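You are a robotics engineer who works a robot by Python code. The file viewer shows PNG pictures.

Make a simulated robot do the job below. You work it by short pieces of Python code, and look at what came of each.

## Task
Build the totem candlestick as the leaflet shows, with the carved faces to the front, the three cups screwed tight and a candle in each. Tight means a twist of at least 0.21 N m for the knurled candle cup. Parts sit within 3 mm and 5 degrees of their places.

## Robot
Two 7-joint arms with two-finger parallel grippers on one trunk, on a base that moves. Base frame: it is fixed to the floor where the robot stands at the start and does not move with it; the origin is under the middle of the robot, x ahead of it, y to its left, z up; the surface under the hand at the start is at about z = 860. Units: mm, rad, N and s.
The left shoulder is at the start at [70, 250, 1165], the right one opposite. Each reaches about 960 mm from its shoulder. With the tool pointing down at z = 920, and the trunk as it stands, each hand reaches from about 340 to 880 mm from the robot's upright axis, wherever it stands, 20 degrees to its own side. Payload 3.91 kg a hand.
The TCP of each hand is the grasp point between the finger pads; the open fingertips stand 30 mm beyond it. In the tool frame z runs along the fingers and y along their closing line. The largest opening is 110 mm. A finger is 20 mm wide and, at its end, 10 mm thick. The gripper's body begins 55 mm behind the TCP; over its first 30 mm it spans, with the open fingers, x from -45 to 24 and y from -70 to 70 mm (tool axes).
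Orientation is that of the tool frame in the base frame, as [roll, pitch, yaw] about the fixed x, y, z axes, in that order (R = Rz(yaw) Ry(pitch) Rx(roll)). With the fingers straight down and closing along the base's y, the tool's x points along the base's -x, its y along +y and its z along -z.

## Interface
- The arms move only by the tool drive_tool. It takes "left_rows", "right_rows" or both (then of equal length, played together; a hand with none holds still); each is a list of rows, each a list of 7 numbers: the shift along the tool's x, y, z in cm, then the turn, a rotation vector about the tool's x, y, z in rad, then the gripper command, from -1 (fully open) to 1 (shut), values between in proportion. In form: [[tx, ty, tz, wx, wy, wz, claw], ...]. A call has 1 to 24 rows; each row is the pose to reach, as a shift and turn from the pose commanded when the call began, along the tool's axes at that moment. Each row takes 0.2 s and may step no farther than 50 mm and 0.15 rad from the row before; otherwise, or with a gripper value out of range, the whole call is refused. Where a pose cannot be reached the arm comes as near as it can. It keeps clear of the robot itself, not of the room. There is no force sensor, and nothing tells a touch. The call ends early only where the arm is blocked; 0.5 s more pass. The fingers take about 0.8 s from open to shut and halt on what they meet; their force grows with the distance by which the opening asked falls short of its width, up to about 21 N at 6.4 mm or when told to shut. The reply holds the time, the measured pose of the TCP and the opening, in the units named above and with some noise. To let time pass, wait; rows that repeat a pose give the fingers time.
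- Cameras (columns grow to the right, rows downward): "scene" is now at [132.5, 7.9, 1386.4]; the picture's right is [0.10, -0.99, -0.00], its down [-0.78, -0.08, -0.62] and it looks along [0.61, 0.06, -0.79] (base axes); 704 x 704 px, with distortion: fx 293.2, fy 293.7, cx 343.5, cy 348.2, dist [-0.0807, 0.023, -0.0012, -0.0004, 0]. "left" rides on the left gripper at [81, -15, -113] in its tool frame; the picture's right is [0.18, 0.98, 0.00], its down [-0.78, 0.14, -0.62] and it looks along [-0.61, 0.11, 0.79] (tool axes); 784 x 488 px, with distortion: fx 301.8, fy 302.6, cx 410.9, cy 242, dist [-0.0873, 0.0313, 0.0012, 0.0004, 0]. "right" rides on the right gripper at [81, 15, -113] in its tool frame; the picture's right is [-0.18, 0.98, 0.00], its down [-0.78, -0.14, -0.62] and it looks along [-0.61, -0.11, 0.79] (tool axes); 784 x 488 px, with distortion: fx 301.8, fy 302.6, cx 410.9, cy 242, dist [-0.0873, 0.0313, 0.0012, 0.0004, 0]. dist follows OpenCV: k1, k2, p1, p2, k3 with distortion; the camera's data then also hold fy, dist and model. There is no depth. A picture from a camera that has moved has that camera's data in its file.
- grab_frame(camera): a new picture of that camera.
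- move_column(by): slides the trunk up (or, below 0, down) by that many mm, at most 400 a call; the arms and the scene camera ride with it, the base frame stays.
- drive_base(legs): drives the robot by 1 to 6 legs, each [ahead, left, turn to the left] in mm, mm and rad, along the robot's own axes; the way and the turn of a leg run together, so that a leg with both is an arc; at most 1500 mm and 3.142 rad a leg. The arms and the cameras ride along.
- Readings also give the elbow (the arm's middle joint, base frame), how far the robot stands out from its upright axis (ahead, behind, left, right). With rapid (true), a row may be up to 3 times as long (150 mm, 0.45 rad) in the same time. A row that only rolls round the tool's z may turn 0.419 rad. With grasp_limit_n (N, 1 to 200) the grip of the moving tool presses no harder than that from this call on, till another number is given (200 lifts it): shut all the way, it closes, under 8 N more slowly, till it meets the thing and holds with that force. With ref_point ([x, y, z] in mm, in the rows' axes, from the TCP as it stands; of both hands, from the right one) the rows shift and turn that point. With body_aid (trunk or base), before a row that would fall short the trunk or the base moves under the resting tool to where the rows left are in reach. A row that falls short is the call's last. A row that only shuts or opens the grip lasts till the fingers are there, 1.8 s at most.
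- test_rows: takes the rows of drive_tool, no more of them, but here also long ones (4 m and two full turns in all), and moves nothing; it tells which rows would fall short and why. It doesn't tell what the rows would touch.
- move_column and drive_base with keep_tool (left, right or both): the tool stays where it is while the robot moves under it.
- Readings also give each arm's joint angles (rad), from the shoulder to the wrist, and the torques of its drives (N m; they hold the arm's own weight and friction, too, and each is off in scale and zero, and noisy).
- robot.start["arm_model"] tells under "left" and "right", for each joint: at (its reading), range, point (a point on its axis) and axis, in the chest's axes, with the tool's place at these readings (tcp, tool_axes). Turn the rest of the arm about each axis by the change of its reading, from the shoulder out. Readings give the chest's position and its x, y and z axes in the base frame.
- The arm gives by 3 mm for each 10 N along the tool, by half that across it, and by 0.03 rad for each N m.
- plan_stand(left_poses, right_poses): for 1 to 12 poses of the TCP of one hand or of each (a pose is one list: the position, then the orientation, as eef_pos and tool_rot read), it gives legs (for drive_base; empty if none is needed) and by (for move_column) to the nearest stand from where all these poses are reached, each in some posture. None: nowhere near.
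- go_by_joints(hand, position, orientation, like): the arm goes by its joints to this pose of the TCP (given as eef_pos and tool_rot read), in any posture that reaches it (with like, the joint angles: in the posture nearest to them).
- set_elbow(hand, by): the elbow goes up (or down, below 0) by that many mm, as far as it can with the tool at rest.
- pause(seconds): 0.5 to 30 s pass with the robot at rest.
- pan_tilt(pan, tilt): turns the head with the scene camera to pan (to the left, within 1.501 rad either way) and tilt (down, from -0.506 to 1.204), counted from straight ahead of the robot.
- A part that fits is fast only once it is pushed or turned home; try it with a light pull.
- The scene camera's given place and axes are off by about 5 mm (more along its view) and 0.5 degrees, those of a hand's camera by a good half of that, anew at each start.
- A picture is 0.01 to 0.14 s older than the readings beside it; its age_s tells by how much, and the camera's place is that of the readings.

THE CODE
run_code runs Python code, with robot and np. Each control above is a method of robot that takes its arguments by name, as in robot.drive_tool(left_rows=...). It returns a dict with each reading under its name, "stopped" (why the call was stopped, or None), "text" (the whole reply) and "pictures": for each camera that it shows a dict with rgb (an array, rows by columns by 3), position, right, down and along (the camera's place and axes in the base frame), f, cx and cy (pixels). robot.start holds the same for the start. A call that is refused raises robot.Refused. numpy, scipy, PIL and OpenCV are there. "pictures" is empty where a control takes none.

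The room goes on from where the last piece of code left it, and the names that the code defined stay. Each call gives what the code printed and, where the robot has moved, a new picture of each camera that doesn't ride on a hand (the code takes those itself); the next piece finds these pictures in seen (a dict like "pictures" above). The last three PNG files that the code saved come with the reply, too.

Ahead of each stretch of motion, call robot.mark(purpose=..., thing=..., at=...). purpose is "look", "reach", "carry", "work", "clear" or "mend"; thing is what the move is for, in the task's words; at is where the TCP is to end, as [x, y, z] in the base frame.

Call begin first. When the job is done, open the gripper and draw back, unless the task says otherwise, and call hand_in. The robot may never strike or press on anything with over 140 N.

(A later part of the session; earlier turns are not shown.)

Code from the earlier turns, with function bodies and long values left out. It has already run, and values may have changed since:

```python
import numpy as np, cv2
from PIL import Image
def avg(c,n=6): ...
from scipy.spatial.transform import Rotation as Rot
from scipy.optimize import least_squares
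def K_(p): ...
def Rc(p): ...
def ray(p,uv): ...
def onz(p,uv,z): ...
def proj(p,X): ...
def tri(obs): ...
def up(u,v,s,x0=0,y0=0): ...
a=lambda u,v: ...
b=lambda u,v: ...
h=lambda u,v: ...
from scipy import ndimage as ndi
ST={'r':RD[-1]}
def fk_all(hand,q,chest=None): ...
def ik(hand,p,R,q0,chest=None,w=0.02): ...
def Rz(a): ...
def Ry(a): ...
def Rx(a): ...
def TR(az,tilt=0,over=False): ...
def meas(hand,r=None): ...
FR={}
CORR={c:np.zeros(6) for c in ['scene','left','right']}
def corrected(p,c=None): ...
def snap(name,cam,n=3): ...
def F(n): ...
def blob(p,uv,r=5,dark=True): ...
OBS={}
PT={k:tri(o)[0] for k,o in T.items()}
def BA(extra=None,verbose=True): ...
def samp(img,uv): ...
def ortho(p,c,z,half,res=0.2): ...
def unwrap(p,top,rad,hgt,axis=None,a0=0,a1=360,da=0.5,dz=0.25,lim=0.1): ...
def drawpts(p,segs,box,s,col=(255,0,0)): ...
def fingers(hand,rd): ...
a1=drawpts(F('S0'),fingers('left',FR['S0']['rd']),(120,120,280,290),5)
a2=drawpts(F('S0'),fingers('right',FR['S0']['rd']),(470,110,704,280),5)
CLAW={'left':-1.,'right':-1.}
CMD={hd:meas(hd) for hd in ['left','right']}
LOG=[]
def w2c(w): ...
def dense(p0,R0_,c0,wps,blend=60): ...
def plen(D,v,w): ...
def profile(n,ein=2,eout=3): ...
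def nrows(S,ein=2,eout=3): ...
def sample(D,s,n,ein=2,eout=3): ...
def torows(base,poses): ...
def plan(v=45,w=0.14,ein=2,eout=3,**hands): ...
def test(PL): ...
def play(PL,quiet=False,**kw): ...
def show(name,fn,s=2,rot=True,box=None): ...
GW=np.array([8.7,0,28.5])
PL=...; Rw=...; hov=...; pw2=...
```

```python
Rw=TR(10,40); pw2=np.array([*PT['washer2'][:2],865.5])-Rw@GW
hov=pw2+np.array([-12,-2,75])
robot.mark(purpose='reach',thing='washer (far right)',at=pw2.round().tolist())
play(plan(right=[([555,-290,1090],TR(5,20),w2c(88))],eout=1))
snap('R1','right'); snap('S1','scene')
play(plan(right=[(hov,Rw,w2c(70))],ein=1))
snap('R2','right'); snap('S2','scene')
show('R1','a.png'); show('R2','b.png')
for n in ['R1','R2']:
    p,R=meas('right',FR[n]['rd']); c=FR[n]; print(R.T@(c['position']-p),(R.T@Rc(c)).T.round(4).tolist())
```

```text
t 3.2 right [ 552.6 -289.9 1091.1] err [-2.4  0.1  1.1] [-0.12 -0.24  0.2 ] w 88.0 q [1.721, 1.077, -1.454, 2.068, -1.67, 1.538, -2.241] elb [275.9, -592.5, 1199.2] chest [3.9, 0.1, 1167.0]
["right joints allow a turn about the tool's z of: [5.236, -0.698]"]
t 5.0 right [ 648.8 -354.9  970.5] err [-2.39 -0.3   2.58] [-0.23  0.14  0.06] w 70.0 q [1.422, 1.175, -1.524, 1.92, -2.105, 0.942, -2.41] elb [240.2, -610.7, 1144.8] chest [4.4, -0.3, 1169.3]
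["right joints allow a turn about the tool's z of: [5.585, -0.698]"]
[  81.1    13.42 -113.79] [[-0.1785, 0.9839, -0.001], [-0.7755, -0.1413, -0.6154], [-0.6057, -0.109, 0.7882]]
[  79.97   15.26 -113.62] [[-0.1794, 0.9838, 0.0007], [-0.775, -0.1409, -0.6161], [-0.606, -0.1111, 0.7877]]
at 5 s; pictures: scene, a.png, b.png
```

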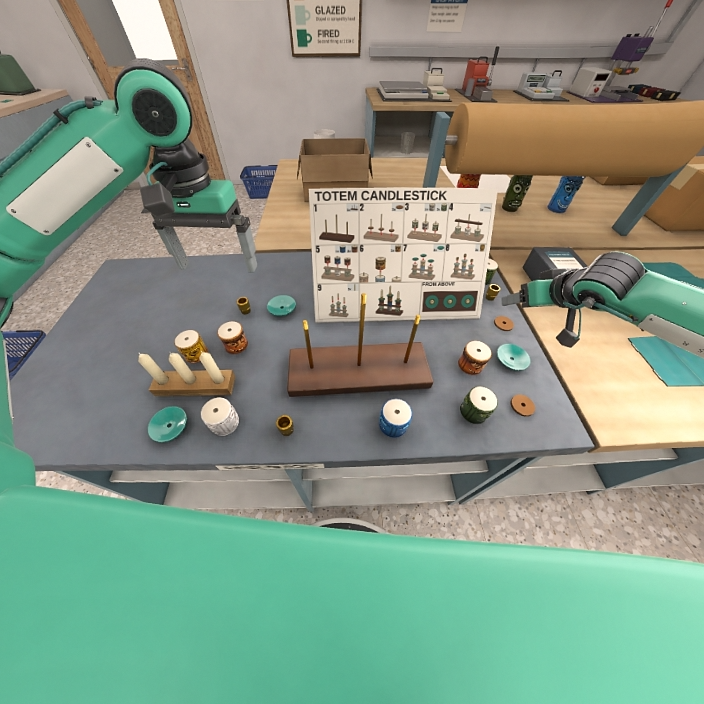

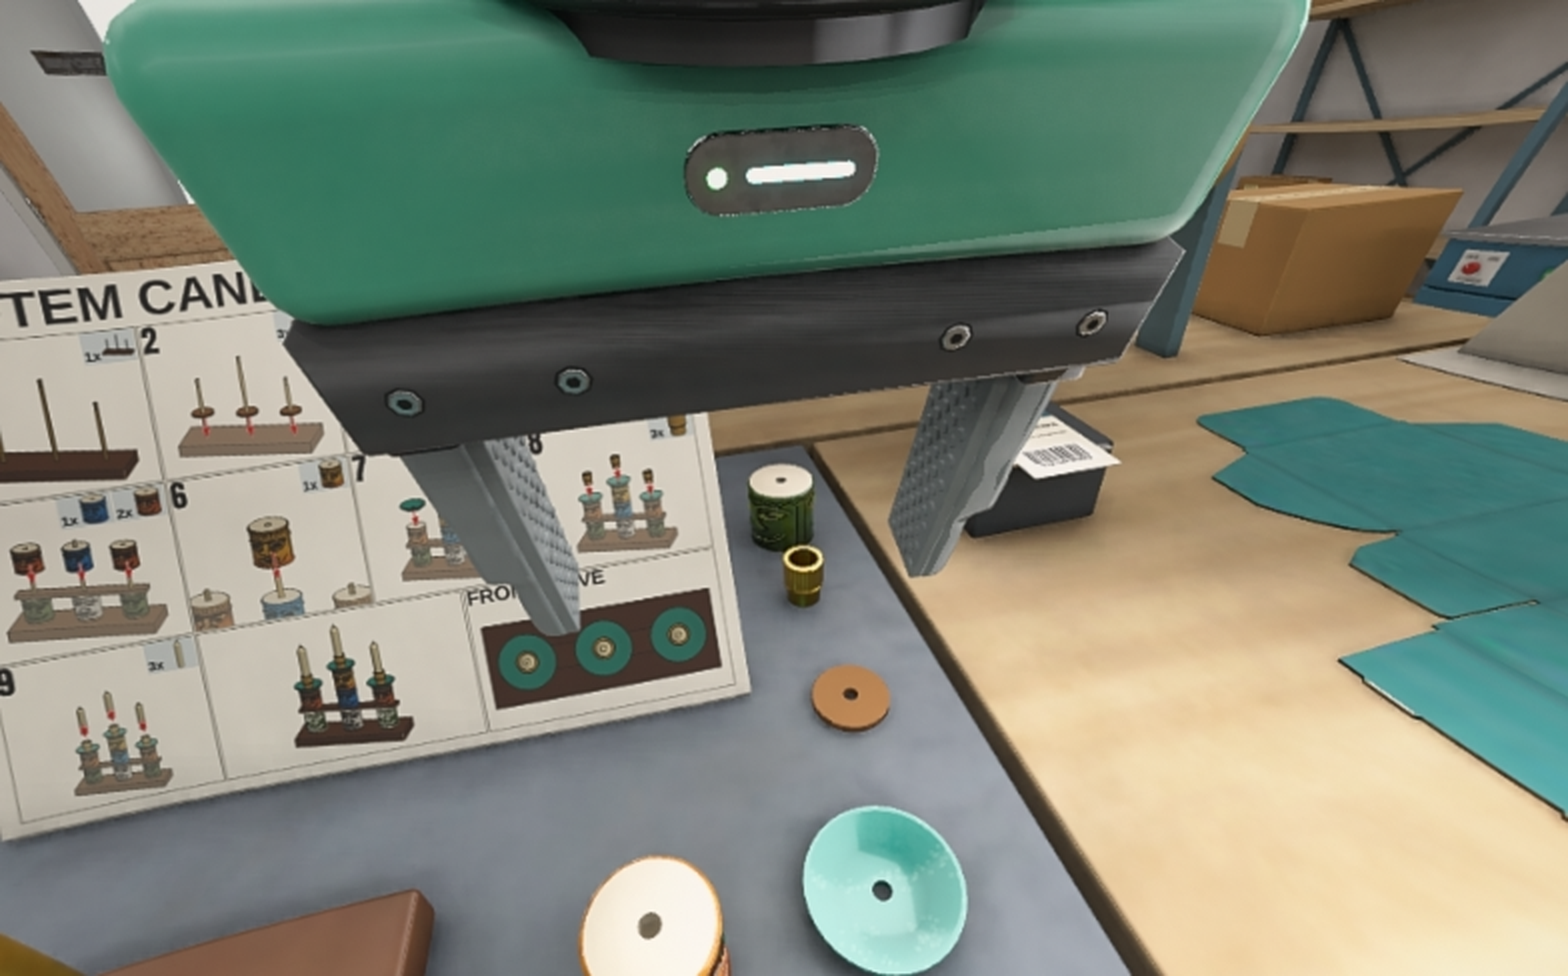

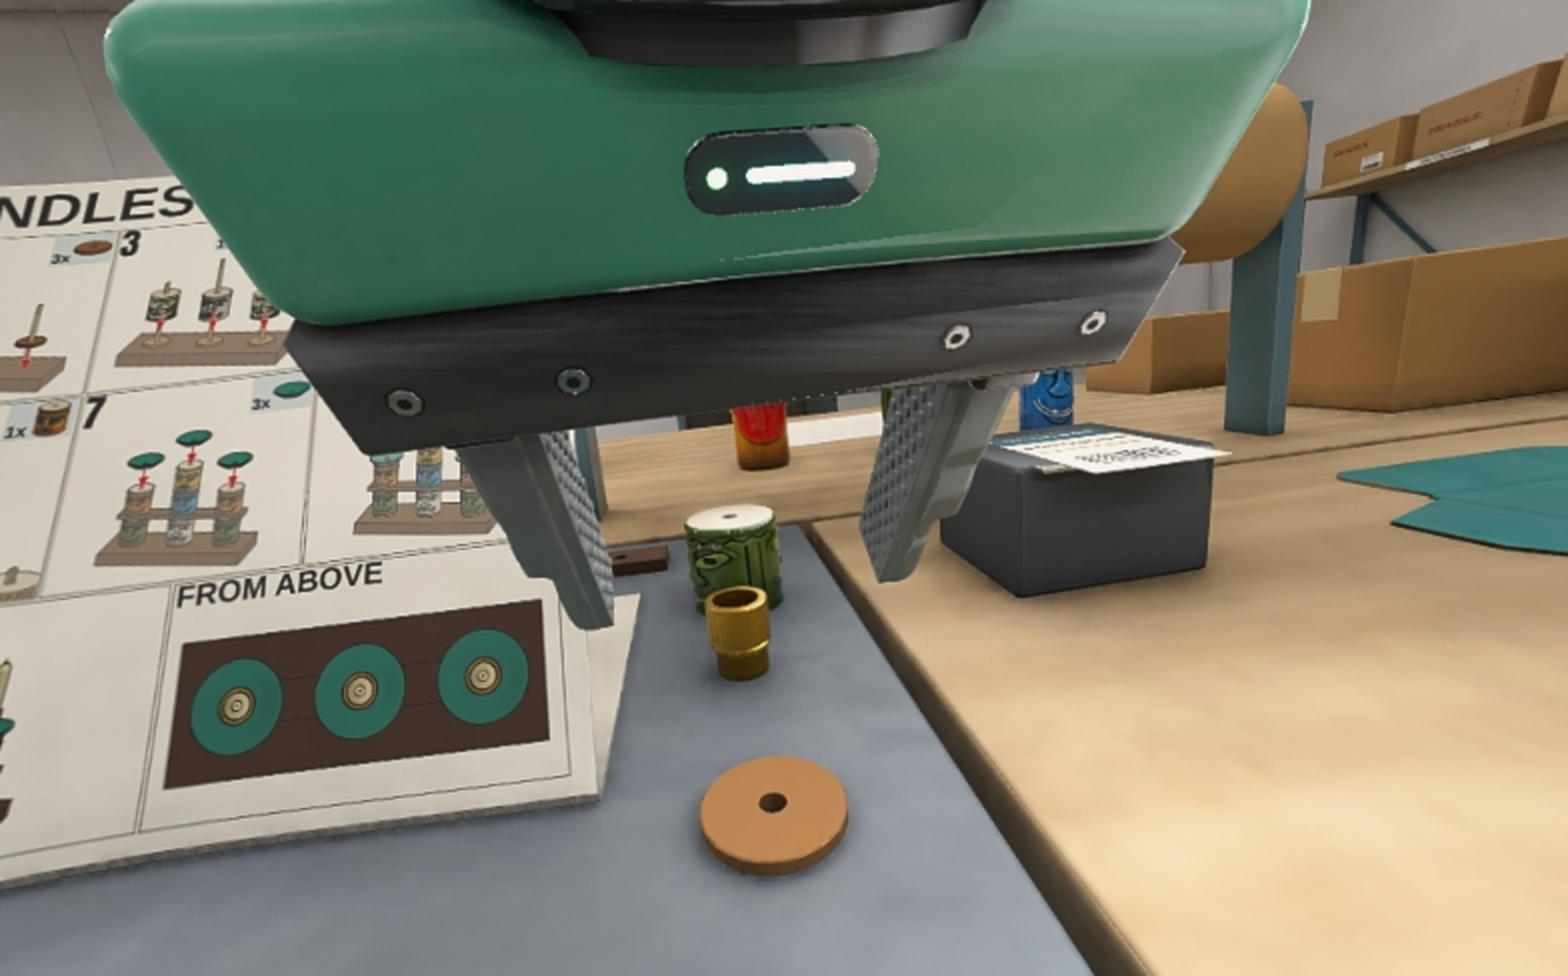

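```python
def edgepts(p,c,rad,M=None,span=3.0,n=72,angs=None,sign=0,chan=None):
    "subpixel edge points near the projected circle; span in px"
    M=np.eye(3) if M is None else M
    A=np.radians(np.arange(0,360,360/n) if angs is None else np.array(angs,float))
    U=np.c_[np.cos(A),np.sin(A),0*A]@M.T; Tn=np.c_[-np.sin(A),np.cos(A),0*A]@M.T
    uv=proj(p,c+U*rad); tg=proj(p,c+U*rad+Tn*0.1)-uv; ro=proj(p,c+U*(rad+0.1))-uv
    nr=np.c_[tg[:,1],-tg[:,0]]; nr/=np.linalg.norm(nr,axis=1)[:,None]; nr*=np.sign((nr*ro).sum(1))[:,None]
    ts=np.arange(-span-1,span+1.01,0.1); G=uv[:,None]+nr[:,None]*ts[None,:,None]
    img=p['rgb'].astype(np.float32)
    pr=np.stack([ndi.map_coordinates(img[...,k],[G[...,1],G[...,0]],order=1,mode='nearest') for k in range(3)],-1)
    d=ndi.gaussian_filter1d(pr,6,axis=1,order=1)*10
    g=np.linalg.norm(d,axis=2) if chan is None else d@np.array(chan,float)
    out=[];H,W=img.shape[:2]
    for i in range(len(A)):
        j=10+np.argmax(g[i,10:-10])
        if j<=10 or j>=len(ts)-11 or g[i,j]<5: continue
        if not(3<uv[i,0]<W-4 and 3<uv[i,1]<H-4): continue
        y0,y1,y2=g[i,j-1:j+2]; t=ts[j]+0.1*0.5*(y0-y2)/(y0-2*y1+y2-1e-9)
        out.append([*(uv[i]+nr[i]*t),g[i,j],np.degrees(A[i])])
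    return np.array(out).reshape(-1,4)
def fitcirc(p,c,rad,M=None,span=3.0,fixr=False,**kw):
    M=np.eye(3) if M is None else M; c=np.array(c,float); o=np.array(p['position'])
    for it in range(3):
        E=edgepts(p,c,rad,M,span if it==0 else min(span,2.0 if it==1 else 1.5),**kw)
        if len(E)<8: return None
        d=ray(p,E[:,:2]); X=o+d*(((c-o)@M[:,2])/(d@M[:,2]))[:,None]; Q=(X-c)@M[:,:2]
        U=(Q/np.linalg.norm(Q,axis=1)[:,None]); U3=U@M[:,:2].T; T3=np.cross(M[:,2],U3)
        u0=proj(p,X); tg=proj(p,X+T3*0.1)-u0; ro=(proj(p,X+U3*0.1)-u0)*10
        sc=np.abs(ro[:,0]*tg[:,1]-ro[:,1]*tg[:,0])/np.linalg.norm(tg,axis=1)
        f=lambda x:(np.linalg.norm(Q-x[:2],axis=1)-(rad if fixr else x[2]))*sc
        s=least_squares(f,[0,0,rad],loss='cauchy',f_scale=0.25)
        c=c+M[:,:2]@s.x[:2]; rad=rad if fixr else s.x[2]
    e=s.fun; ok=np.abs(e)<0.5
    return dict(c=c,r=rad,uv=proj(p,c),rms=float(np.sqrt(np.mean(e[ok]**2))),n=int(ok.sum()),E=E,ok=ok)
def circ(c,r,M=None):
    M=np.eye(3) if M is None else M; A=np.linspace(0,2*np.pi,73)
    return np.array(c)+np.c_[np.cos(A),np.sin(A),0*A]@M.T*r
def tile(p,c,half,segs=(),pts=None,size=300,rot=False):
    uv=proj(p,c); hp=max(6,int(np.linalg.norm(proj(p,np.array(c)+np.array(p['right'])*half)-uv)))
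    x0,y0=int(uv[0])-hp,int(uv[1])-hp; s=size/(2*hp)
    im=np.array(Image.fromarray(p['rgb']).crop((x0,y0,x0+2*hp,y0+2*hp)).resize((size,size),Image.BICUBIC))
    for sg in segs:
        q=(np.atleast_2d(proj(p,sg))-[x0,y0]+0.5)*s-0.5
        if len(q)==1: cv2.circle(im,tuple(np.round(q[0]*16).astype(int)),40,(255,0,0),1,cv2.LINE_AA,4)
        else: cv2.polylines(im,[np.round(q*16).astype(np.int32)],False,(255,0,0),1,cv2.LINE_AA,4)
    if pts is not None:
        for q in (np.array(pts)[:,:2]-[x0,y0]+0.5)*s-0.5: cv2.circle(im,tuple(np.round(q*16).astype(int)),20,(0,0,255),-1,cv2.LINE_AA,4)
    return np.ascontiguousarray(im[::-1,::-1]) if rot else im
def sheet(ts,fn,cols=6):
    ts=list(ts)
    while len(ts)%cols and len(ts)>cols: ts.append(ts[0]*0)
    Image.fromarray(np.vstack([np.hstack(ts[i:i+cols]) for i in range(0,len(ts),cols)])).save(fn)
def inview(p,X,m=12):
    c=(np.array(X)-p['position'])@Rc(p)
    if c[2]<20 or np.hypot(c[0],c[1])/c[2]>1.7: return False
    u,v=proj(p,X); H,W=p['rgb'].shape[:2]; return m<u<W-m and m<v<H-m
HOLES=['redL top','yellow top','redR top','green1 top','blue top','white top','green2 top','washer1','washer2','dishL1 hole','dishL2 hole','dishR hole']
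PT['green2 top']=tri([(F('R1'),h(1567-781,975-480)),(F('R2'),h(1567-730,975-516))])[0]; print(PT['green2 top'])
ts=[]
for f in ['S0','S2','L0','R0','R1','R2']:
    p=F(f)
    for k in HOLES:
        if not inview(p,PT[k],4): continue
        if f[0]!='S' and proj(p,PT[k])[1]>275: continue
        if f[0]=='S' and k=='green2 top': continue
        o=fitcirc(p,PT[k],4.5,span=3 if f[0]!='S' else 1.2,n=36,chan=(0.3,0.5,0.2))
        if o is None: print(f,k,'none'); continue
        print(f,k,(o['c']-PT[k]).round(2),round(o['r'],2),round(o['rms'],2),o['n'])
        t=tile(p,o['c'],10,[circ(o['c'],o['r'])],None,150); cv2.putText(t,f+k[:8],(0,12),0,0.4,(255,0,0),1); ts.append(t)
        if o['n']>24: OBS[(f,k)]=(o['uv'],0.12)
sheet(ts,'a.png',10)
```

```text
[ 851.93 -330.93  916.28]
S0 redL top [0.43 0.02 0.  ] 4.14 0.1 36
S0 yellow top [0.32 0.25 0.  ] 4.14 0.07 36
S0 redR top [-0.4   0.05  0.  ] 4.2 0.12 36
S0 green1 top [0.33 0.18 0.  ] 4.35 0.11 36
S0 blue top [-0.55  0.07  0.  ] 4.26 0.11 36
S0 white top [0.03 0.06 0.  ] 4.38 0.07 36
S0 washer1 [ 0.05 -0.15  0.  ] 4.29 0.07 36
S0 washer2 [-0.59 -0.18  0.  ] 4.16 0.13 36
S0 dishL1 hole [4.28 2.17 0.  ] 4.29 0.1 36
S0 dishL2 hole [-0.49 -0.44  0.  ] 4.18 0.09 36
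S0 dishR hole [ 0.87 -0.74  0.  ] 4.02 0.12 36
S2 redL top [0.71 0.36 0.  ] 3.98 0.07 36
S2 yellow top [0.63 0.77 0.  ] 4.11 0.08 36
S2 redR top [-0.46 -0.19  0.  ] 4.18 0.08 36
S2 green1 top [ 0.19 -0.03  0.  ] 3.97 0.13 36
S2 blue top [-0.5  -0.07  0.  ] 4.26 0.13 36
S2 white top [0.29 0.28 0.  ] 4.38 0.07 36
S2 washer1 [0.19 0.16 0.  ] 4.19 0.08 36
S2 washer2 [-0.29 -0.19  0.  ] 4.35 0.1 36
S2 dishL1 hole [4.48 2.01 0.  ] 4.28 0.08 36
S2 dishL2 hole [-0.62  0.15  0.  ] 4.24 0.09 36
S2 dishR hole [ 1.08 -0.72  0.  ] 4.34 0.12 36
L0 redL top [-0.   -0.01  0.  ] 4.3 0.05 36
L0 yellow top [0.03 0.   0.  ] 4.36 0.07 36
L0 dishL1 hole [ 0.5  -0.02  0.  ] 4.05 0.05 36
R0 redR top [0.07 0.02 0.  ] 4.26 0.12 36
R0 green1 top [-0.05 -0.13  0.  ] 4.49 0.09 36
R0 washer1 [-0.01  0.04  0.  ] 4.36 0.06 36
R0 washer2 [-0.21  0.06  0.  ] 4.0 0.06 36
R0 dishL1 hole [4.93 6.55 0.  ] 4.11 0.06 36
R0 dishR hole [-0.11  0.09  0.  ] 4.29 0.09 36
R1 redR top [-0.67 -1.48  0.  ] 4.49 0.14 36
R1 green2 top [0.85 0.1  0.  ] 4.08 0.12 36
R1 washer2 [-1.21 -0.07  0.  ] 4.4 0.05 36
R1 dishR hole [-0.72 -0.03  0.  ] 4.54 0.09 36
R2 green2 top [-0.15  0.51  0.  ] 5.11 0.11 33
R2 washer2 [-2.21  0.21  0.  ] 4.48 0.1 36
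at 5 s; pictures: a.png
```

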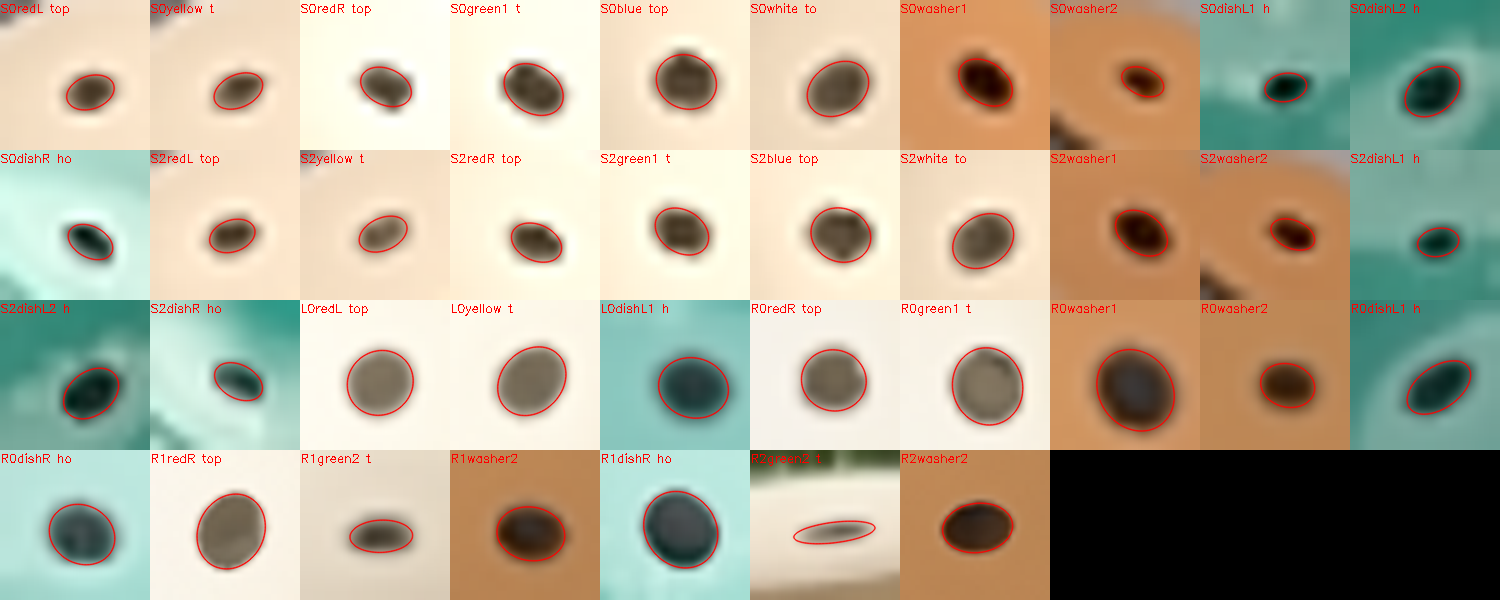

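```python
r2=lambda u,v: h(1567-u,975-v)
OBS[('R1','leaf BR')]=(np.array(r2(749,690)),0.6); OBS[('R2','leaf BR')]=(np.array(r2(599,796)),0.6)
for f in ['R0','R1','R2','L0','S0','S2']:
    for k in ['cupR top','cupL1 top','cupM top']:
        if inview(F(f),PT[k]) and (f[0]=='S' or proj(F(f),PT[k])[1]<280):
            o=fitcirc(F(f),PT[k],10.3,span=3 if f[0]!='S' else 1.5,chan=(0.5,0.5,0)); 
            if o: print(f,k,o['c']-PT[k],o['r'],o['rms'],o['n']); OBS[(f,k)]=(o['uv'],0.25)
SAME=[['washer1','washer2'],['dishL1 hole','dishR hole','dishL2 hole'],['redL top','redR top'],['green1 top','green2 top'],['cupL1 top','cupR top','cupM top'],['rodL base','rodM base','rodR base','base farL','base farR','base nearL','base nearR'],['leaf BL','leaf BR'],['rodL top','rodR top']]
for k in ['white top','cupM top','dishL2 hole']: 
    OBS.pop(('S2',k),None)
PT0={k:v.copy() for k,v in PT.items()}; C0={k:v.copy() for k,v in CORR.items()}
s=BA(); print('cost camera data',s.cost)
PTa={k:v.copy() for k,v in PT.items()}; Ca={k:v.copy() for k,v in CORR.items()}
# hypothesis b: camera pose from the TCP reading
NOM={'right':(np.array([81,15,-113.]),np.array([[-0.1791,0.9838,0],[-0.7753,-0.1410,-0.6157],[-0.6058,-0.1103,0.7880]]).T),
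     'left':(np.array([81,-15,-113.]),np.array([[0.1791,0.9838,0],[-0.7753,0.1410,-0.6157],[-0.6058,0.1103,0.7880]]).T)}
FRa=dict(FR)
for n,p in FRa.items():
    if p['cam']!='scene':
        q=dict(p); t,R=meas(p['cam'],p['rd']); q['position']=t+R@NOM[p['cam']][0]; q['right'],q['down'],q['along']=(R@NOM[p['cam']][1]).T; FR[n]=q
s=BA(); print('cost tcp',s.cost)
FR.update(FRa); PT.update(PTa); CORR.update(Ca)
```

```text
R0 cupR top [ 3.71 -1.34  0.  ] 9.728632117924437 0.08232514290154959 72
R0 cupL1 top [3.57 2.07 0.  ] 10.530490373123932 0.1037138062606788 72
R1 cupR top [ 0.93 -2.15  0.  ] 10.057650041068396 0.11565015623557379 72
R2 cupR top [-6.75 -3.84  0.  ] 10.060844701626438 0.11677995179773294 72
L0 cupL1 top [0.09 0.35 0.  ] 10.015800823653558 0.08931684998017704 72
S0 cupR top [ 1.63 -0.03  0.  ] 9.307019555392362 0.1453306542195342 72
S0 cupL1 top [ 0.87 -0.2   0.  ] 9.827885491817947 0.07660985145358183 72
S0 cupM top [-0.    0.65  0.  ] 10.357633454867527 0.09615082235484132 72
S2 cupR top [ 1.57 -0.05  0.  ] 9.3473991160723 0.15620782104474196 72
S2 cupL1 top [1.48 0.27 0.  ] 9.750151235847135 0.08865406468183136 72
S2 cupM top [0.03 0.7  0.  ] 10.44139813258837 0.09251765077704711 72
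scene [0.02 0.17 0.18] [ 1.16 -6.82 -5.6 ]
left [-0.1  -0.11  0.05] [1.87 1.99 0.34]
right [ 0.23  0.12 -0.09] [-0.55  0.84 -4.33]
redL top [541.3 301.9 916.9] {'S0': [-0.0, -0.0], 'L0': [0.0, 0.0], 'S2': [0.1, 0.1]}
yellow top [507.  389.6 917. ] {'S0': [-0.1, -0.1], 'L0': [0.0, -0.0], 'S2': [0.1, 0.1]}
dishL1 hole [671.9 220.1 867.8] {'S0': [0.1, -0.1], 'L0': [0.0, 0.0], 'R0': [0.0, -0.0], 'S2': [-0.0, -0.0]}
cupL1 top [653.9 313.4 899.8] {'S0': [-0.1, -0.0], 'L0': [0.1, -0.0], 'R0': [-0.1, 0.1], 'S2': [0.0, 0.1]}
rodL base [477.2 107.7 889.3] {'S0': [-0.4, 0.2], 'L0': [0.1, 0.0], 'R0': [-1.0, -0.3]}
rodL top [ 477.1  107.7 1030.1] {'S0': [-0.1, 0.4], 'L0': [0.2, 0.1]}
rodM base [493.5   9.1 889.3] {'L0': [0.0, 0.3], 'R0': [-0.7, -0.1]}
rodM top [ 493.5    9.1 1085.1] {'S0': [-0.5, -0.2], 'R0': [0.1, -0.3]}
rodR base [509.8 -89.7 889.3] {'S0': [-0.5, 0.0], 'R0': [-1.0, -0.2]}
rodR top [ 509.8  -89.7 1030. ] {'S0': [0.1, -0.3], 'R0': [0.5, 0.1]}
redR top [ 535.1 -242.8  916.8] {'S0': [-0.0, 0.0], 'R0': [-0.2, 0.1], 'S2': [-0.1, -0.0], 'R1': [0.1, -0.0]}
green1 top [ 418.6 -230.4  917.3] {'S0': [0.1, 0.1], 'R0': [0.1, 0.0], 'S2': [-0.0, -0.0]}
blue top [378.2 -67.  916.3] {'S0': [0.0, 0.0], 'R0': [-0.3, -0.2], 'S2': [-0.0, -0.0]}
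washer1 [ 439.3 -336.   869. ] {'S0': [-0.1, -0.1], 'R0': [-0.0, -0.1], 'S2': [0.1, -0.1]}
washer2 [ 671.3 -351.5  869.4] {'S0': [0.0, -0.1], 'R0': [0.0, 0.0], 'S2': [0.1, 0.0], 'R1': [0.3, -0.0], 'R2': [-0.1, -0.0]}
dishR hole [ 558.5 -342.5  867.9] {'S0': [-0.0, 0.0], 'R0': [-0.1, 0.1], 'S2': [0.0, 0.1], 'R1': [0.0, -0.0]}
cupR top [ 769.5 -337.6  899.6] {'S0': [-0.0, 0.2], 'R0': [0.0, -0.1], 'R1': [0.2, -0.1], 'R2': [-0.2, 0.3], 'S2': [-0.0, 0.2]}
leaf BL [630.  125.4 865.7] {'S0': [-0.1, -0.6], 'R0': [-0.1, -0.3]}
leaf BR [ 684.  -290.5  865.7] {'S0': [-0.7, 0.2], 'R0': [0.1, -0.3], 'R1': [-0.2, -0.7], 'R2': [-0.1, 0.5]}
leaf TL [ 776.2  143.2 1127.6] {'S0': [0.0, 0.0], 'R0': [0.0, 0.0]}
base farL [521.  165.1 889.3] {'S0': [-1.2, 0.1], 'L0': [-0.3, 0.2], 'R0': [-0.2, -0.1]}
base farR [ 568.9 -126.5  889.2] {'S0': [-0.9, -0.3], 'L0': [-0.2, -0.3], 'R0': [-0.1, 0.5]}
base nearR [ 463.2 -146.5  889.3] {'S0': [0.5, 0.5], 'R0': [0.4, 0.2]}
base nearL [417.2 145.4 889.3] {'S0': [0.3, -0.2], 'R0': [0.1, -0.1]}
candle3 tip [414.3 415.9 981.3] {'S0': [-1.1, -0.1], 'L0': [-0.4, -0.1]}
candle2 tip [422.  354.4 981.8] {'S0': [0.2, -0.0], 'L0': [0.1, -0.0]}
green2 top [ 849.4 -332.1  917.3] {'R1': [0.1, -0.1], 'R2': [-0.1, 0.0]}
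cost camera data 27.060203300833788
scene [0.11 0.13 0.06] [ 2.56 -6.28  4.01]
left [-0.21 -0.1  -0.14] [-2.6  -1.28  8.46]
right [ 0.03  0.08 -0.28] [ 1.38 -1.91  1.11]
redL top [543.5 299.  913.8] {'S0': [-0.1, -0.1], 'L0': [-0.0, -0.0], 'S2': [0.0, 0.0]}
yellow top [509.4 386.  913.6] {'S0': [-0.1, -0.1], 'L0': [-0.0, 0.0], 'S2': [0.1, 0.1]}
dishL1 hole [673.5 218.2 864.9] {'S0': [0.1, -0.0], 'L0': [0.0, 0.0], 'R0': [0.1, -0.0], 'S2': [0.0, 0.0]}
cupL1 top [655.6 310.9 896.1] {'S0': [-0.1, 0.1], 'L0': [0.1, -0.0], 'R0': [-0.1, 0.1], 'S2': [0.1, 0.2]}
rodL base [480.4 106.2 886.3] {'S0': [-0.3, 0.2], 'L0': [0.1, 0.0], 'R0': [-0.7, -0.3]}
rodL top [ 480.4  106.2 1025.6] {'S0': [0.1, 0.4], 'L0': [0.2, 0.1]}
rodM base [496.6   8.6 886.3] {'L0': [0.3, -0.0], 'R0': [-0.5, -0.4]}
rodM top [ 496.6    8.6 1080.3] {'S0': [-0.4, -0.2], 'R0': [-0.1, 0.1]}
rodR base [513.2 -89.2 886.3] {'S0': [-0.5, 0.0], 'R0': [-0.8, -0.4]}
rodR top [ 513.2  -89.2 1025.6] {'S0': [0.1, -0.2], 'R0': [0.4, 0.2]}
redR top [ 538.4 -240.9  914. ] {'S0': [-0.0, 0.0], 'R0': [-0.1, -0.1], 'S2': [-0.1, -0.0], 'R1': [-0.0, 0.0]}
green1 top [ 423.3 -229.1  913.6] {'S0': [0.1, 0.1], 'R0': [0.1, 0.0], 'S2': [-0.0, 0.0]}
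blue top [382.8 -67.1 912.5] {'S0': [0.0, -0.0], 'R0': [-0.2, -0.1], 'S2': [-0.0, -0.0]}
washer1 [ 444.4 -334.3  865. ] {'S0': [-0.1, -0.1], 'R0': [-0.0, -0.0], 'S2': [0.1, -0.0]}
washer2 [ 675.8 -349.6  865.2] {'S0': [-0.0, -0.1], 'R0': [0.0, 0.0], 'S2': [0.0, -0.0], 'R1': [-0.1, 0.2], 'R2': [0.0, -0.1]}
dishR hole [ 562.2 -340.   865.2] {'S0': [-0.0, 0.0], 'R0': [0.1, -0.1], 'S2': [0.0, 0.1], 'R1': [-0.0, 0.1]}
cupR top [ 773.4 -335.5  895.8] {'S0': [-0.0, 0.1], 'R0': [-0.0, -0.1], 'R1': [-0.0, 0.0], 'R2': [0.0, 0.2], 'S2': [-0.0, 0.1]}
leaf BL [633.  124.9 861.4] {'S0': [-0.3, -0.4], 'R0': [-0.2, -0.3]}
leaf BR [ 688.4 -288.7  861.4] {'S0': [-0.8, 0.1], 'R0': [0.2, -0.3], 'R1': [-0.5, -0.5], 'R2': [-0.0, 0.5]}
leaf TL [ 775.7  142.2 1123.2] {'S0': [0.0, 0.0], 'R0': [0.0, 0.0]}
base farL [523.9 163.1 886.2] {'S0': [-1.1, 0.1], 'L0': [-0.5, 0.2], 'R0': [0.0, -0.1]}
base farR [ 572.  -126.1  886.2] {'S0': [-0.7, -0.3], 'L0': [0.0, -0.4], 'R0': [-0.3, 0.4]}
base nearR [ 467.2 -145.8  886.2] {'S0': [0.6, 0.5], 'R0': [0.4, 0.2]}
base nearL [421.  143.1 886.2] {'S0': [0.6, -0.3], 'R0': [0.3, -0.1]}
candle3 tip [417.4 412.  977.1] {'S0': [-1.2, -0.1], 'L0': [-0.4, -0.1]}
candle2 tip [425.1 351.  977.7] {'S0': [0.1, -0.0], 'L0': [0.1, -0.0]}
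green2 top [ 853.7 -329.9  913.5] {'R1': [-0.1, 0.1], 'R2': [0.1, -0.0]}
cost tcp 26.111357255134603
at 5 s; pictures: none, as the robot has not moved
```

```python
def zoom(name,box,s,grid=10,rot=False):
    p=FR[name] if isinstance(name,str) else name
    im=np.array(Image.fromarray(p['rgb']).crop(box).resize(((box[2]-box[0])*s,(box[3]-box[1])*s),Image.BICUBIC))
    if rot: im=np.ascontiguousarray(im[::-1,::-1])
    H,W=im.shape[:2]
    if grid:
        for x in range((box[0]//grid+1)*grid,box[2],grid):
            X=int((x-box[0]+0.5)*s); X=W-1-X if rot else X; cv2.line(im,(X,0),(X,8),(255,0,0),1); cv2.putText(im,str(x),(X-12,20),0,0.4,(255,0,0),1)
            for y in range((box[1]//grid+1)*grid,box[3],grid):
                Y=int((y-box[1]+0.5)*s); Y=H-1-Y if rot else Y; cv2.circle(im,(X,Y),1,(255,0,0),-1)
        for y in range((box[1]//grid+1)*grid,box[3],grid):
            Y=int((y-box[1]+0.5)*s); Y=H-1-Y if rot else Y; cv2.line(im,(0,Y),(8,Y),(255,0,0),1); cv2.putText(im,str(y),(10,Y+4),0,0.4,(255,0,0),1)
    return im
ts=[zoom('R0',(280,192,330,242),10),zoom('R1',(298,190,348,240),10),zoom('R2',(312,187,362,237),10),
    zoom('R0',(505,160,555,210),10),zoom('R1',(484,162,534,212),10),zoom('R2',(467,165,517,215),10)]
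sheet(ts,'a.png',3)
p=F('R2'); o=fitcirc(p,PT['washer2'],24,span=3,angs=np.r_[-100:101:4]); print(o['c'],o['r'],o['rms'],o['n'])
for f in ['R0','R1','S0']:
    o=fitcirc(F(f),PT['washer2'],24,span=2,angs=np.r_[-110:111:4]); print(o['c'],o['r'],o['rms'],o['n'])
w=PT['washer2']
sheet([tile(p,w,35,[circ(w,24),circ(w-[0,0,4],24),circ(w-[0,0,6],24)],size=700,rot=True),tile(p,w,35,[],size=700,rot=True)],'b.png')
Image.fromarray(zoom('R2',(385,140,495,245),12,10,True)).save('c.png')
```

```text
[ 671.13 -351.49  869.41] 23.167198443298822 0.12127949943499301 51
[ 671.14 -351.61  869.41] 23.24069664953384 0.10328081817700892 56
[ 670.95 -351.95  869.41] 23.314831272947423 0.08441390661471232 56
[ 671.09 -351.12  869.41] 23.274485281782223 0.13928534219267125 52
at 5 s; pictures: a.png, b.png, c.png
```

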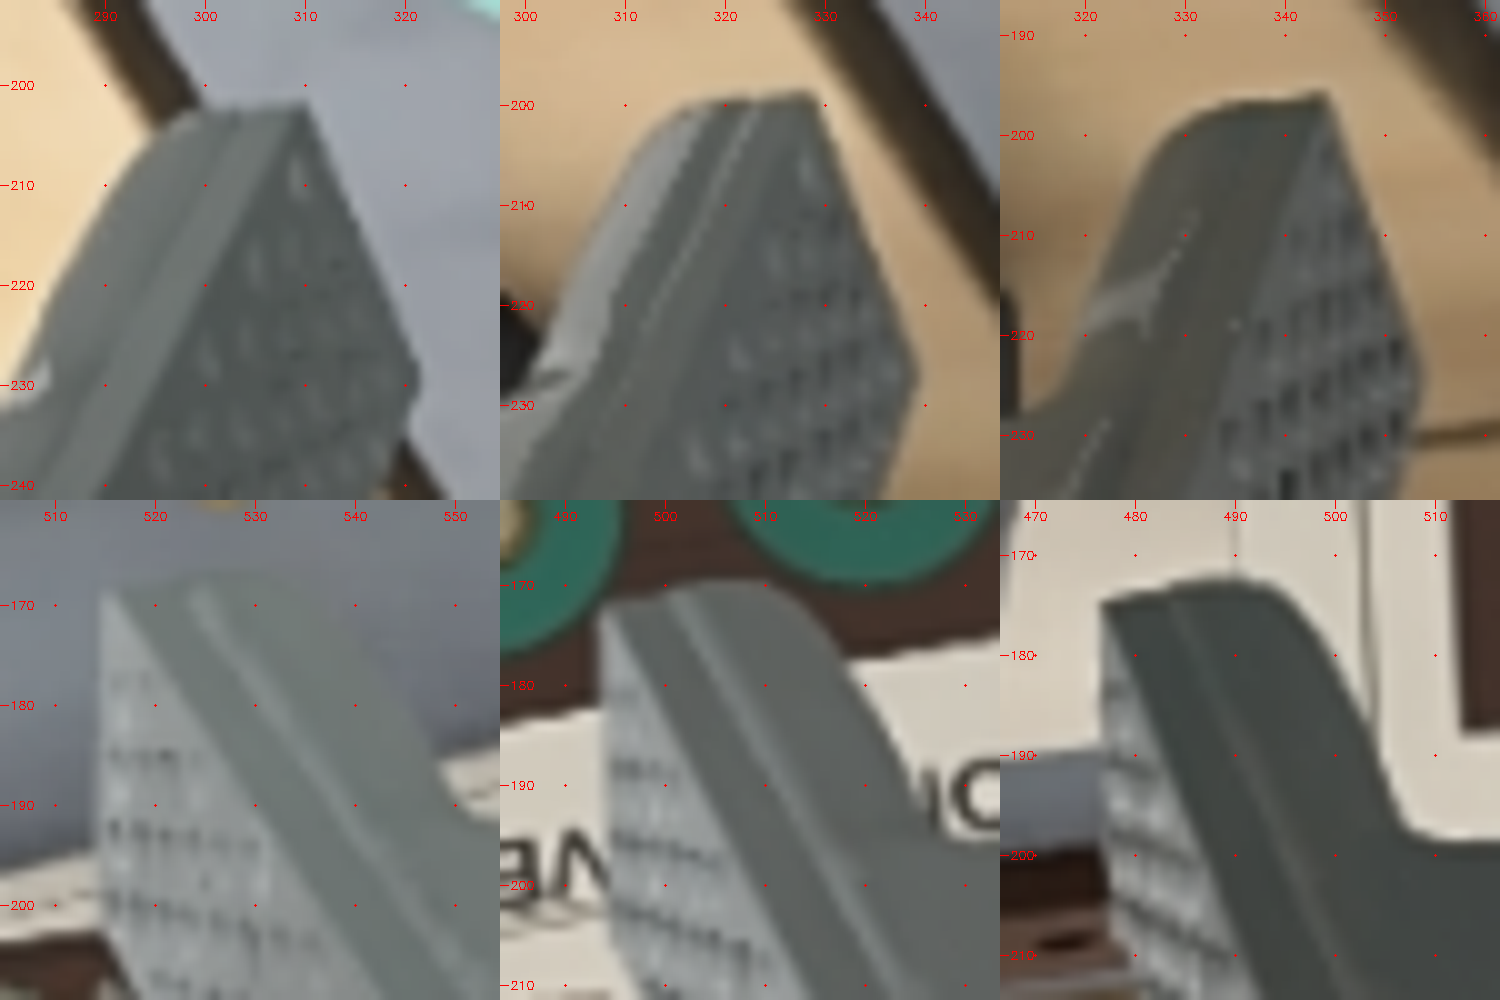

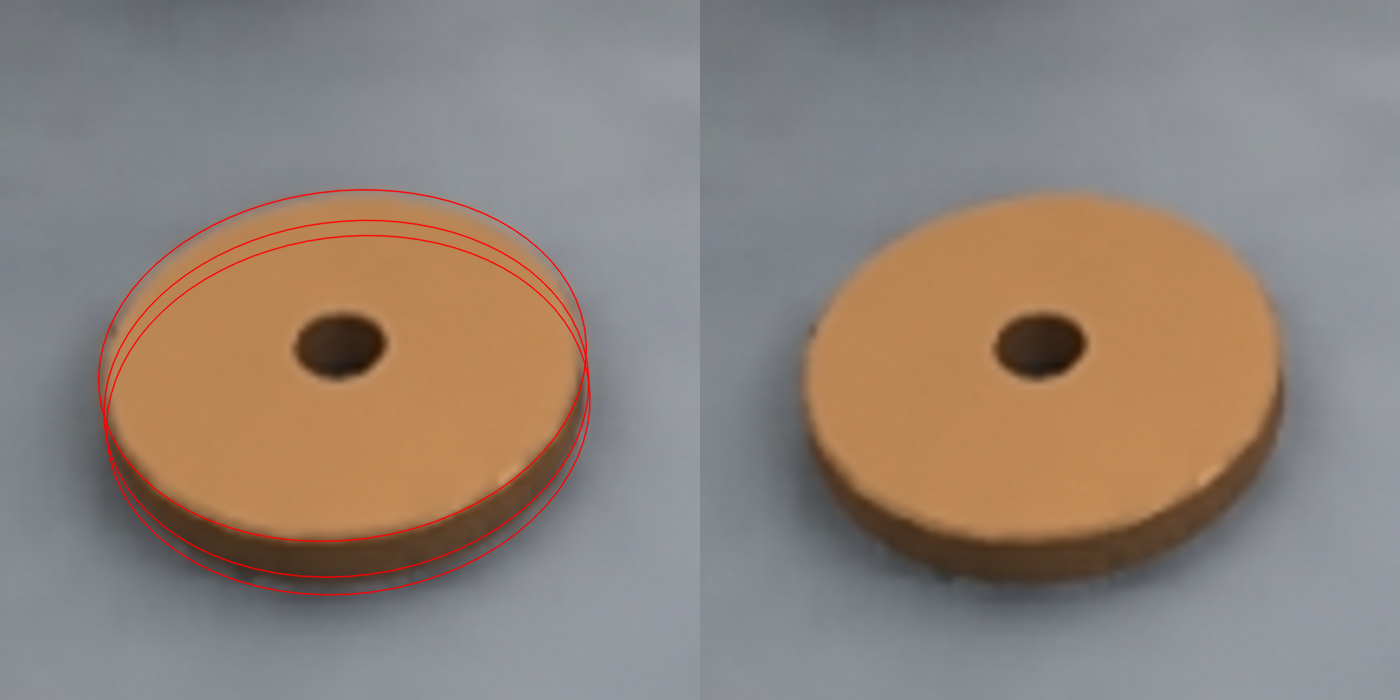

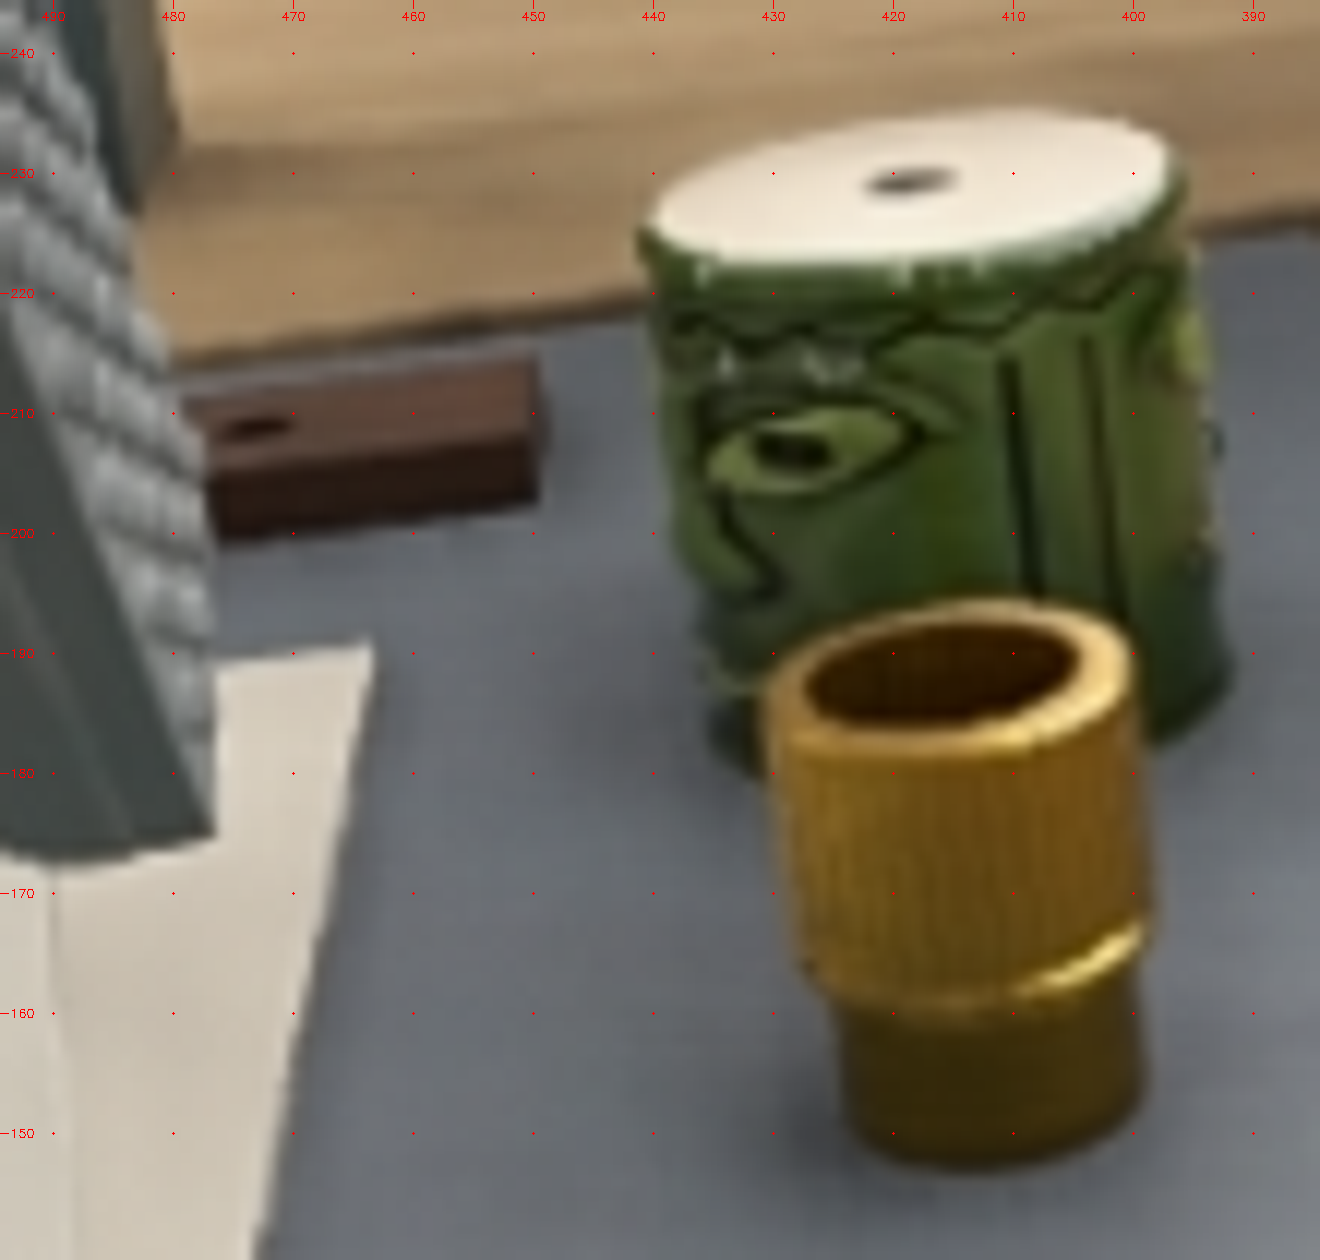

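```python
def orthon(M):
    u,s,vt=np.linalg.svd(M); return u@vt
NOM={k:(v[0],orthon(v[1])) for k,v in NOM.items()}
FOBS={'right':[],'left':[]}
for w,pts in [(109.9,[(309.9,201.5),(321.7,229.7),(514.3,168.3),(513.8,201)]),(88,[(328.6,198.4),(339.6,227),(493.2,171.9),(494,204.5)]),(70,[(344.3,195.6),(354.2,224.5),(476.4,174.8),(477.5,207)])]:
    for X,uv,s in zip([(10,-w/2,30),(-10,-w/2,30),(10,w/2,30),(-10,w/2,30)],pts,[0.3,0.7,0.3,0.9]): FOBS['right'].append((np.array(X),np.array(uv),s))
def toolcam(hand,c=None):
    "the hand camera in its tool frame"
    p={k:FR['R0'][k] for k in['f','fy','cx','cy','dist']}; p['cam']=hand; p['position']=NOM[hand][0]; p['right'],p['down'],p['along']=NOM[hand][1].T
    return corrected(p,c)
def fres(hand,c):
    p=toolcam(hand,c); return np.concatenate([(proj(p,X)-uv)/s for X,uv,s in FOBS[hand]])
s=least_squares(lambda c:np.r_[fres('right',c),c/np.r_[[0.005]*3,2.5,2.5,4]],np.zeros(6))
print(np.degrees(s.x[:3]),s.x[3:],s.fun[:-6].reshape(-1,2).T)
ts=[zoom('L0',(272,150,322,200),10),zoom('L0',(495,188,545,238),10)]
sheet(ts,'a.png',3)
```

```text
[-0.12  0.18 -0.16] [-1.21 -1.47  0.02] [[-0.53  0.95  1.4  -0.05  0.03  0.73  0.12 -0.24  0.47  1.11 -2.47 -0.07]
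 [-0.29  1.28  0.78  1.18 -0.72  1.23 -0.48  0.49 -0.32  1.55 -1.25  0.35]]
at 5 s; pictures: a.png
```

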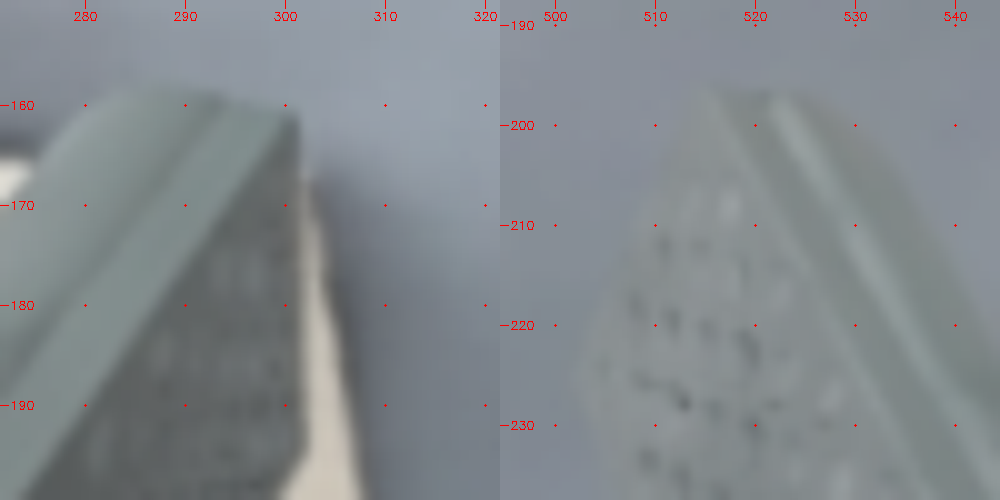

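```python
for X,uv,s in zip([(10,-54.95,30),(-10,-54.95,30),(10,54.95,30),(-10,54.95,30)],[(301.6,160.6),(302.5,194.8),(514.7,196),(502,226)],[0.3,0.7,0.5,1.2]): FOBS['left'].append((np.array(X),np.array(uv),s))
s=least_squares(lambda c:np.r_[fres('left',c),c/np.r_[[0.005]*3,2.5,2.5,4]],np.zeros(6))
print(np.degrees(s.x[:3]),s.x[3:],s.fun[:-6].reshape(-1,2).T)
ex=lambda C,X: np.r_[fres('right',C['right']),fres('left',C['left'])]
def summary():
    for c in CORR: print(c,np.degrees(CORR[c][:3]),CORR[c][3:])
    print({k:PT[k].round(1).tolist() for k in ['washer1','washer2','redR top','rodR top','rodM top','rodL top','dishL1 hole','yellow top']})
s=BA(ex,False); print('cost camera data',s.cost); summary()
p=F('R2'); print('washer in tool',(NOM['right'][1]@Rc(FR['R2']).T@(PT['washer2']-FR['R2']['position']))+NOM['right'][0])
PTa={k:v.copy() for k,v in PT.items()}; Ca={k:v.copy() for k,v in CORR.items()}
for n,p in FRa.items():
    if p['cam']!='scene':
        q=dict(p); t,R=meas(p['cam'],p['rd']); q['position']=t+R@NOM[p['cam']][0]; q['right'],q['down'],q['along']=(R@NOM[p['cam']][1]).T; FR[n]=q
s=BA(ex,False); print('cost tcp',s.cost); summary()
print('washer in tool',(NOM['right'][1]@Rc(FR['R2']).T@(PT['washer2']-FR['R2']['position']))+NOM['right'][0])
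FR.update(FRa); PT.update(PTa); CORR.update(Ca)
for l in [FR['R0']['rd']]+LOG:
    p,R,_,_=fk_all('right',l['right_joint angles'],l['chest position']); print(p-l['right_eef_pos'])
```

```text
[-0.09  0.02 -0.04] [1.38 0.9  6.3 ] [[ 0.04  0.39 -0.07 -0.61]
 [-0.52  1.46 -0.21  0.39]]
cost camera data 55.70798878597914
scene [0.24 0.12 0.05] [ 3.4  -5.3  -0.53]
left [-0.31 -0.49 -0.14] [3.01 0.48 5.7 ]
right [-0.22  0.24 -0.14] [-1.36 -1.71 -0.25]
{'washer1': [443.1, -336.0, 867.4], 'washer2': [675.1, -351.7, 867.9], 'redR top': [538.7, -243.6, 914.3], 'rodR top': [513.0, -90.5, 1025.4], 'rodM top': [496.2, 8.5, 1081.1], 'rodL top': [480.2, 107.0, 1025.4], 'dishL1 hole': [674.4, 218.8, 866.1], 'yellow top': [510.2, 388.0, 913.5]}
washer in tool [46.51 -1.15 96.42]
cost tcp 54.98173198751301
scene [0.09 0.01 0.15] [ 3.1  -6.73 -0.72]
left [-0.33 -0.42 -0.18] [2.55 0.14 6.77]
right [ 0.07  0.22 -0.12] [-1.3 -0.9 -0.2]
{'washer1': [444.0, -336.1, 864.1], 'washer2': [676.6, -351.5, 864.4], 'redR top': [538.3, -242.3, 913.7], 'rodR top': [513.9, -89.9, 1025.2], 'rodM top': [497.2, 8.8, 1080.6], 'rodL top': [480.7, 107.9, 1025.2], 'dishL1 hole': [676.1, 220.7, 864.0], 'yellow top': [510.3, 390.2, 913.7]}
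washer in tool [46.45 -1.19 99.39]
[-4.56  0.32  2.38]
[-3.66 -0.09  2.18]
[-2.84 -0.17  2.82]
at 5 s; pictures: none, as the robot has not moved
```

```python
p,R=CMD['right']
GWt=np.array([7.1,0,26.6])
tgt=p+R@(np.array([46.5,-1.2,98])-GWt)
print(tgt)
play(plan(v=25,ein=1,eout=1,right=[(tgt+[0,0,20],Rw,w2c(64))]))
snap('R3','right'); snap('S3','scene')
show('R3','a.png')
for n in ['R3']:
    p,R=meas('right',FR[n]['rd']); c=FR[n]; print(R.T@(c['position']-p),(R.T@Rc(c)).T.round(4).tolist())
```

```text
[ 666.87 -353.06  887.9 ]
t 6.6 right [ 664.7 -352.7  908.8] err [-2.17  0.36  0.9 ] [-0.13  0.1   0.08] w 64.1 q [1.319, 1.119, -1.55, 1.838, -2.204, 0.84, -2.372] elb [256.7, -600.3, 1119.8] chest [4.3, -0.2, 1169.5]
["right joints allow a turn about the tool's z of: [6.283, -0.698]"]
[  81.37   13.35 -114.8 ] [[-0.1789, 0.9839, -0.002], [-0.7757, -0.1423, -0.6148], [-0.6052, -0.1085, 0.7887]]
at 7 s; pictures: scene, a.png
```

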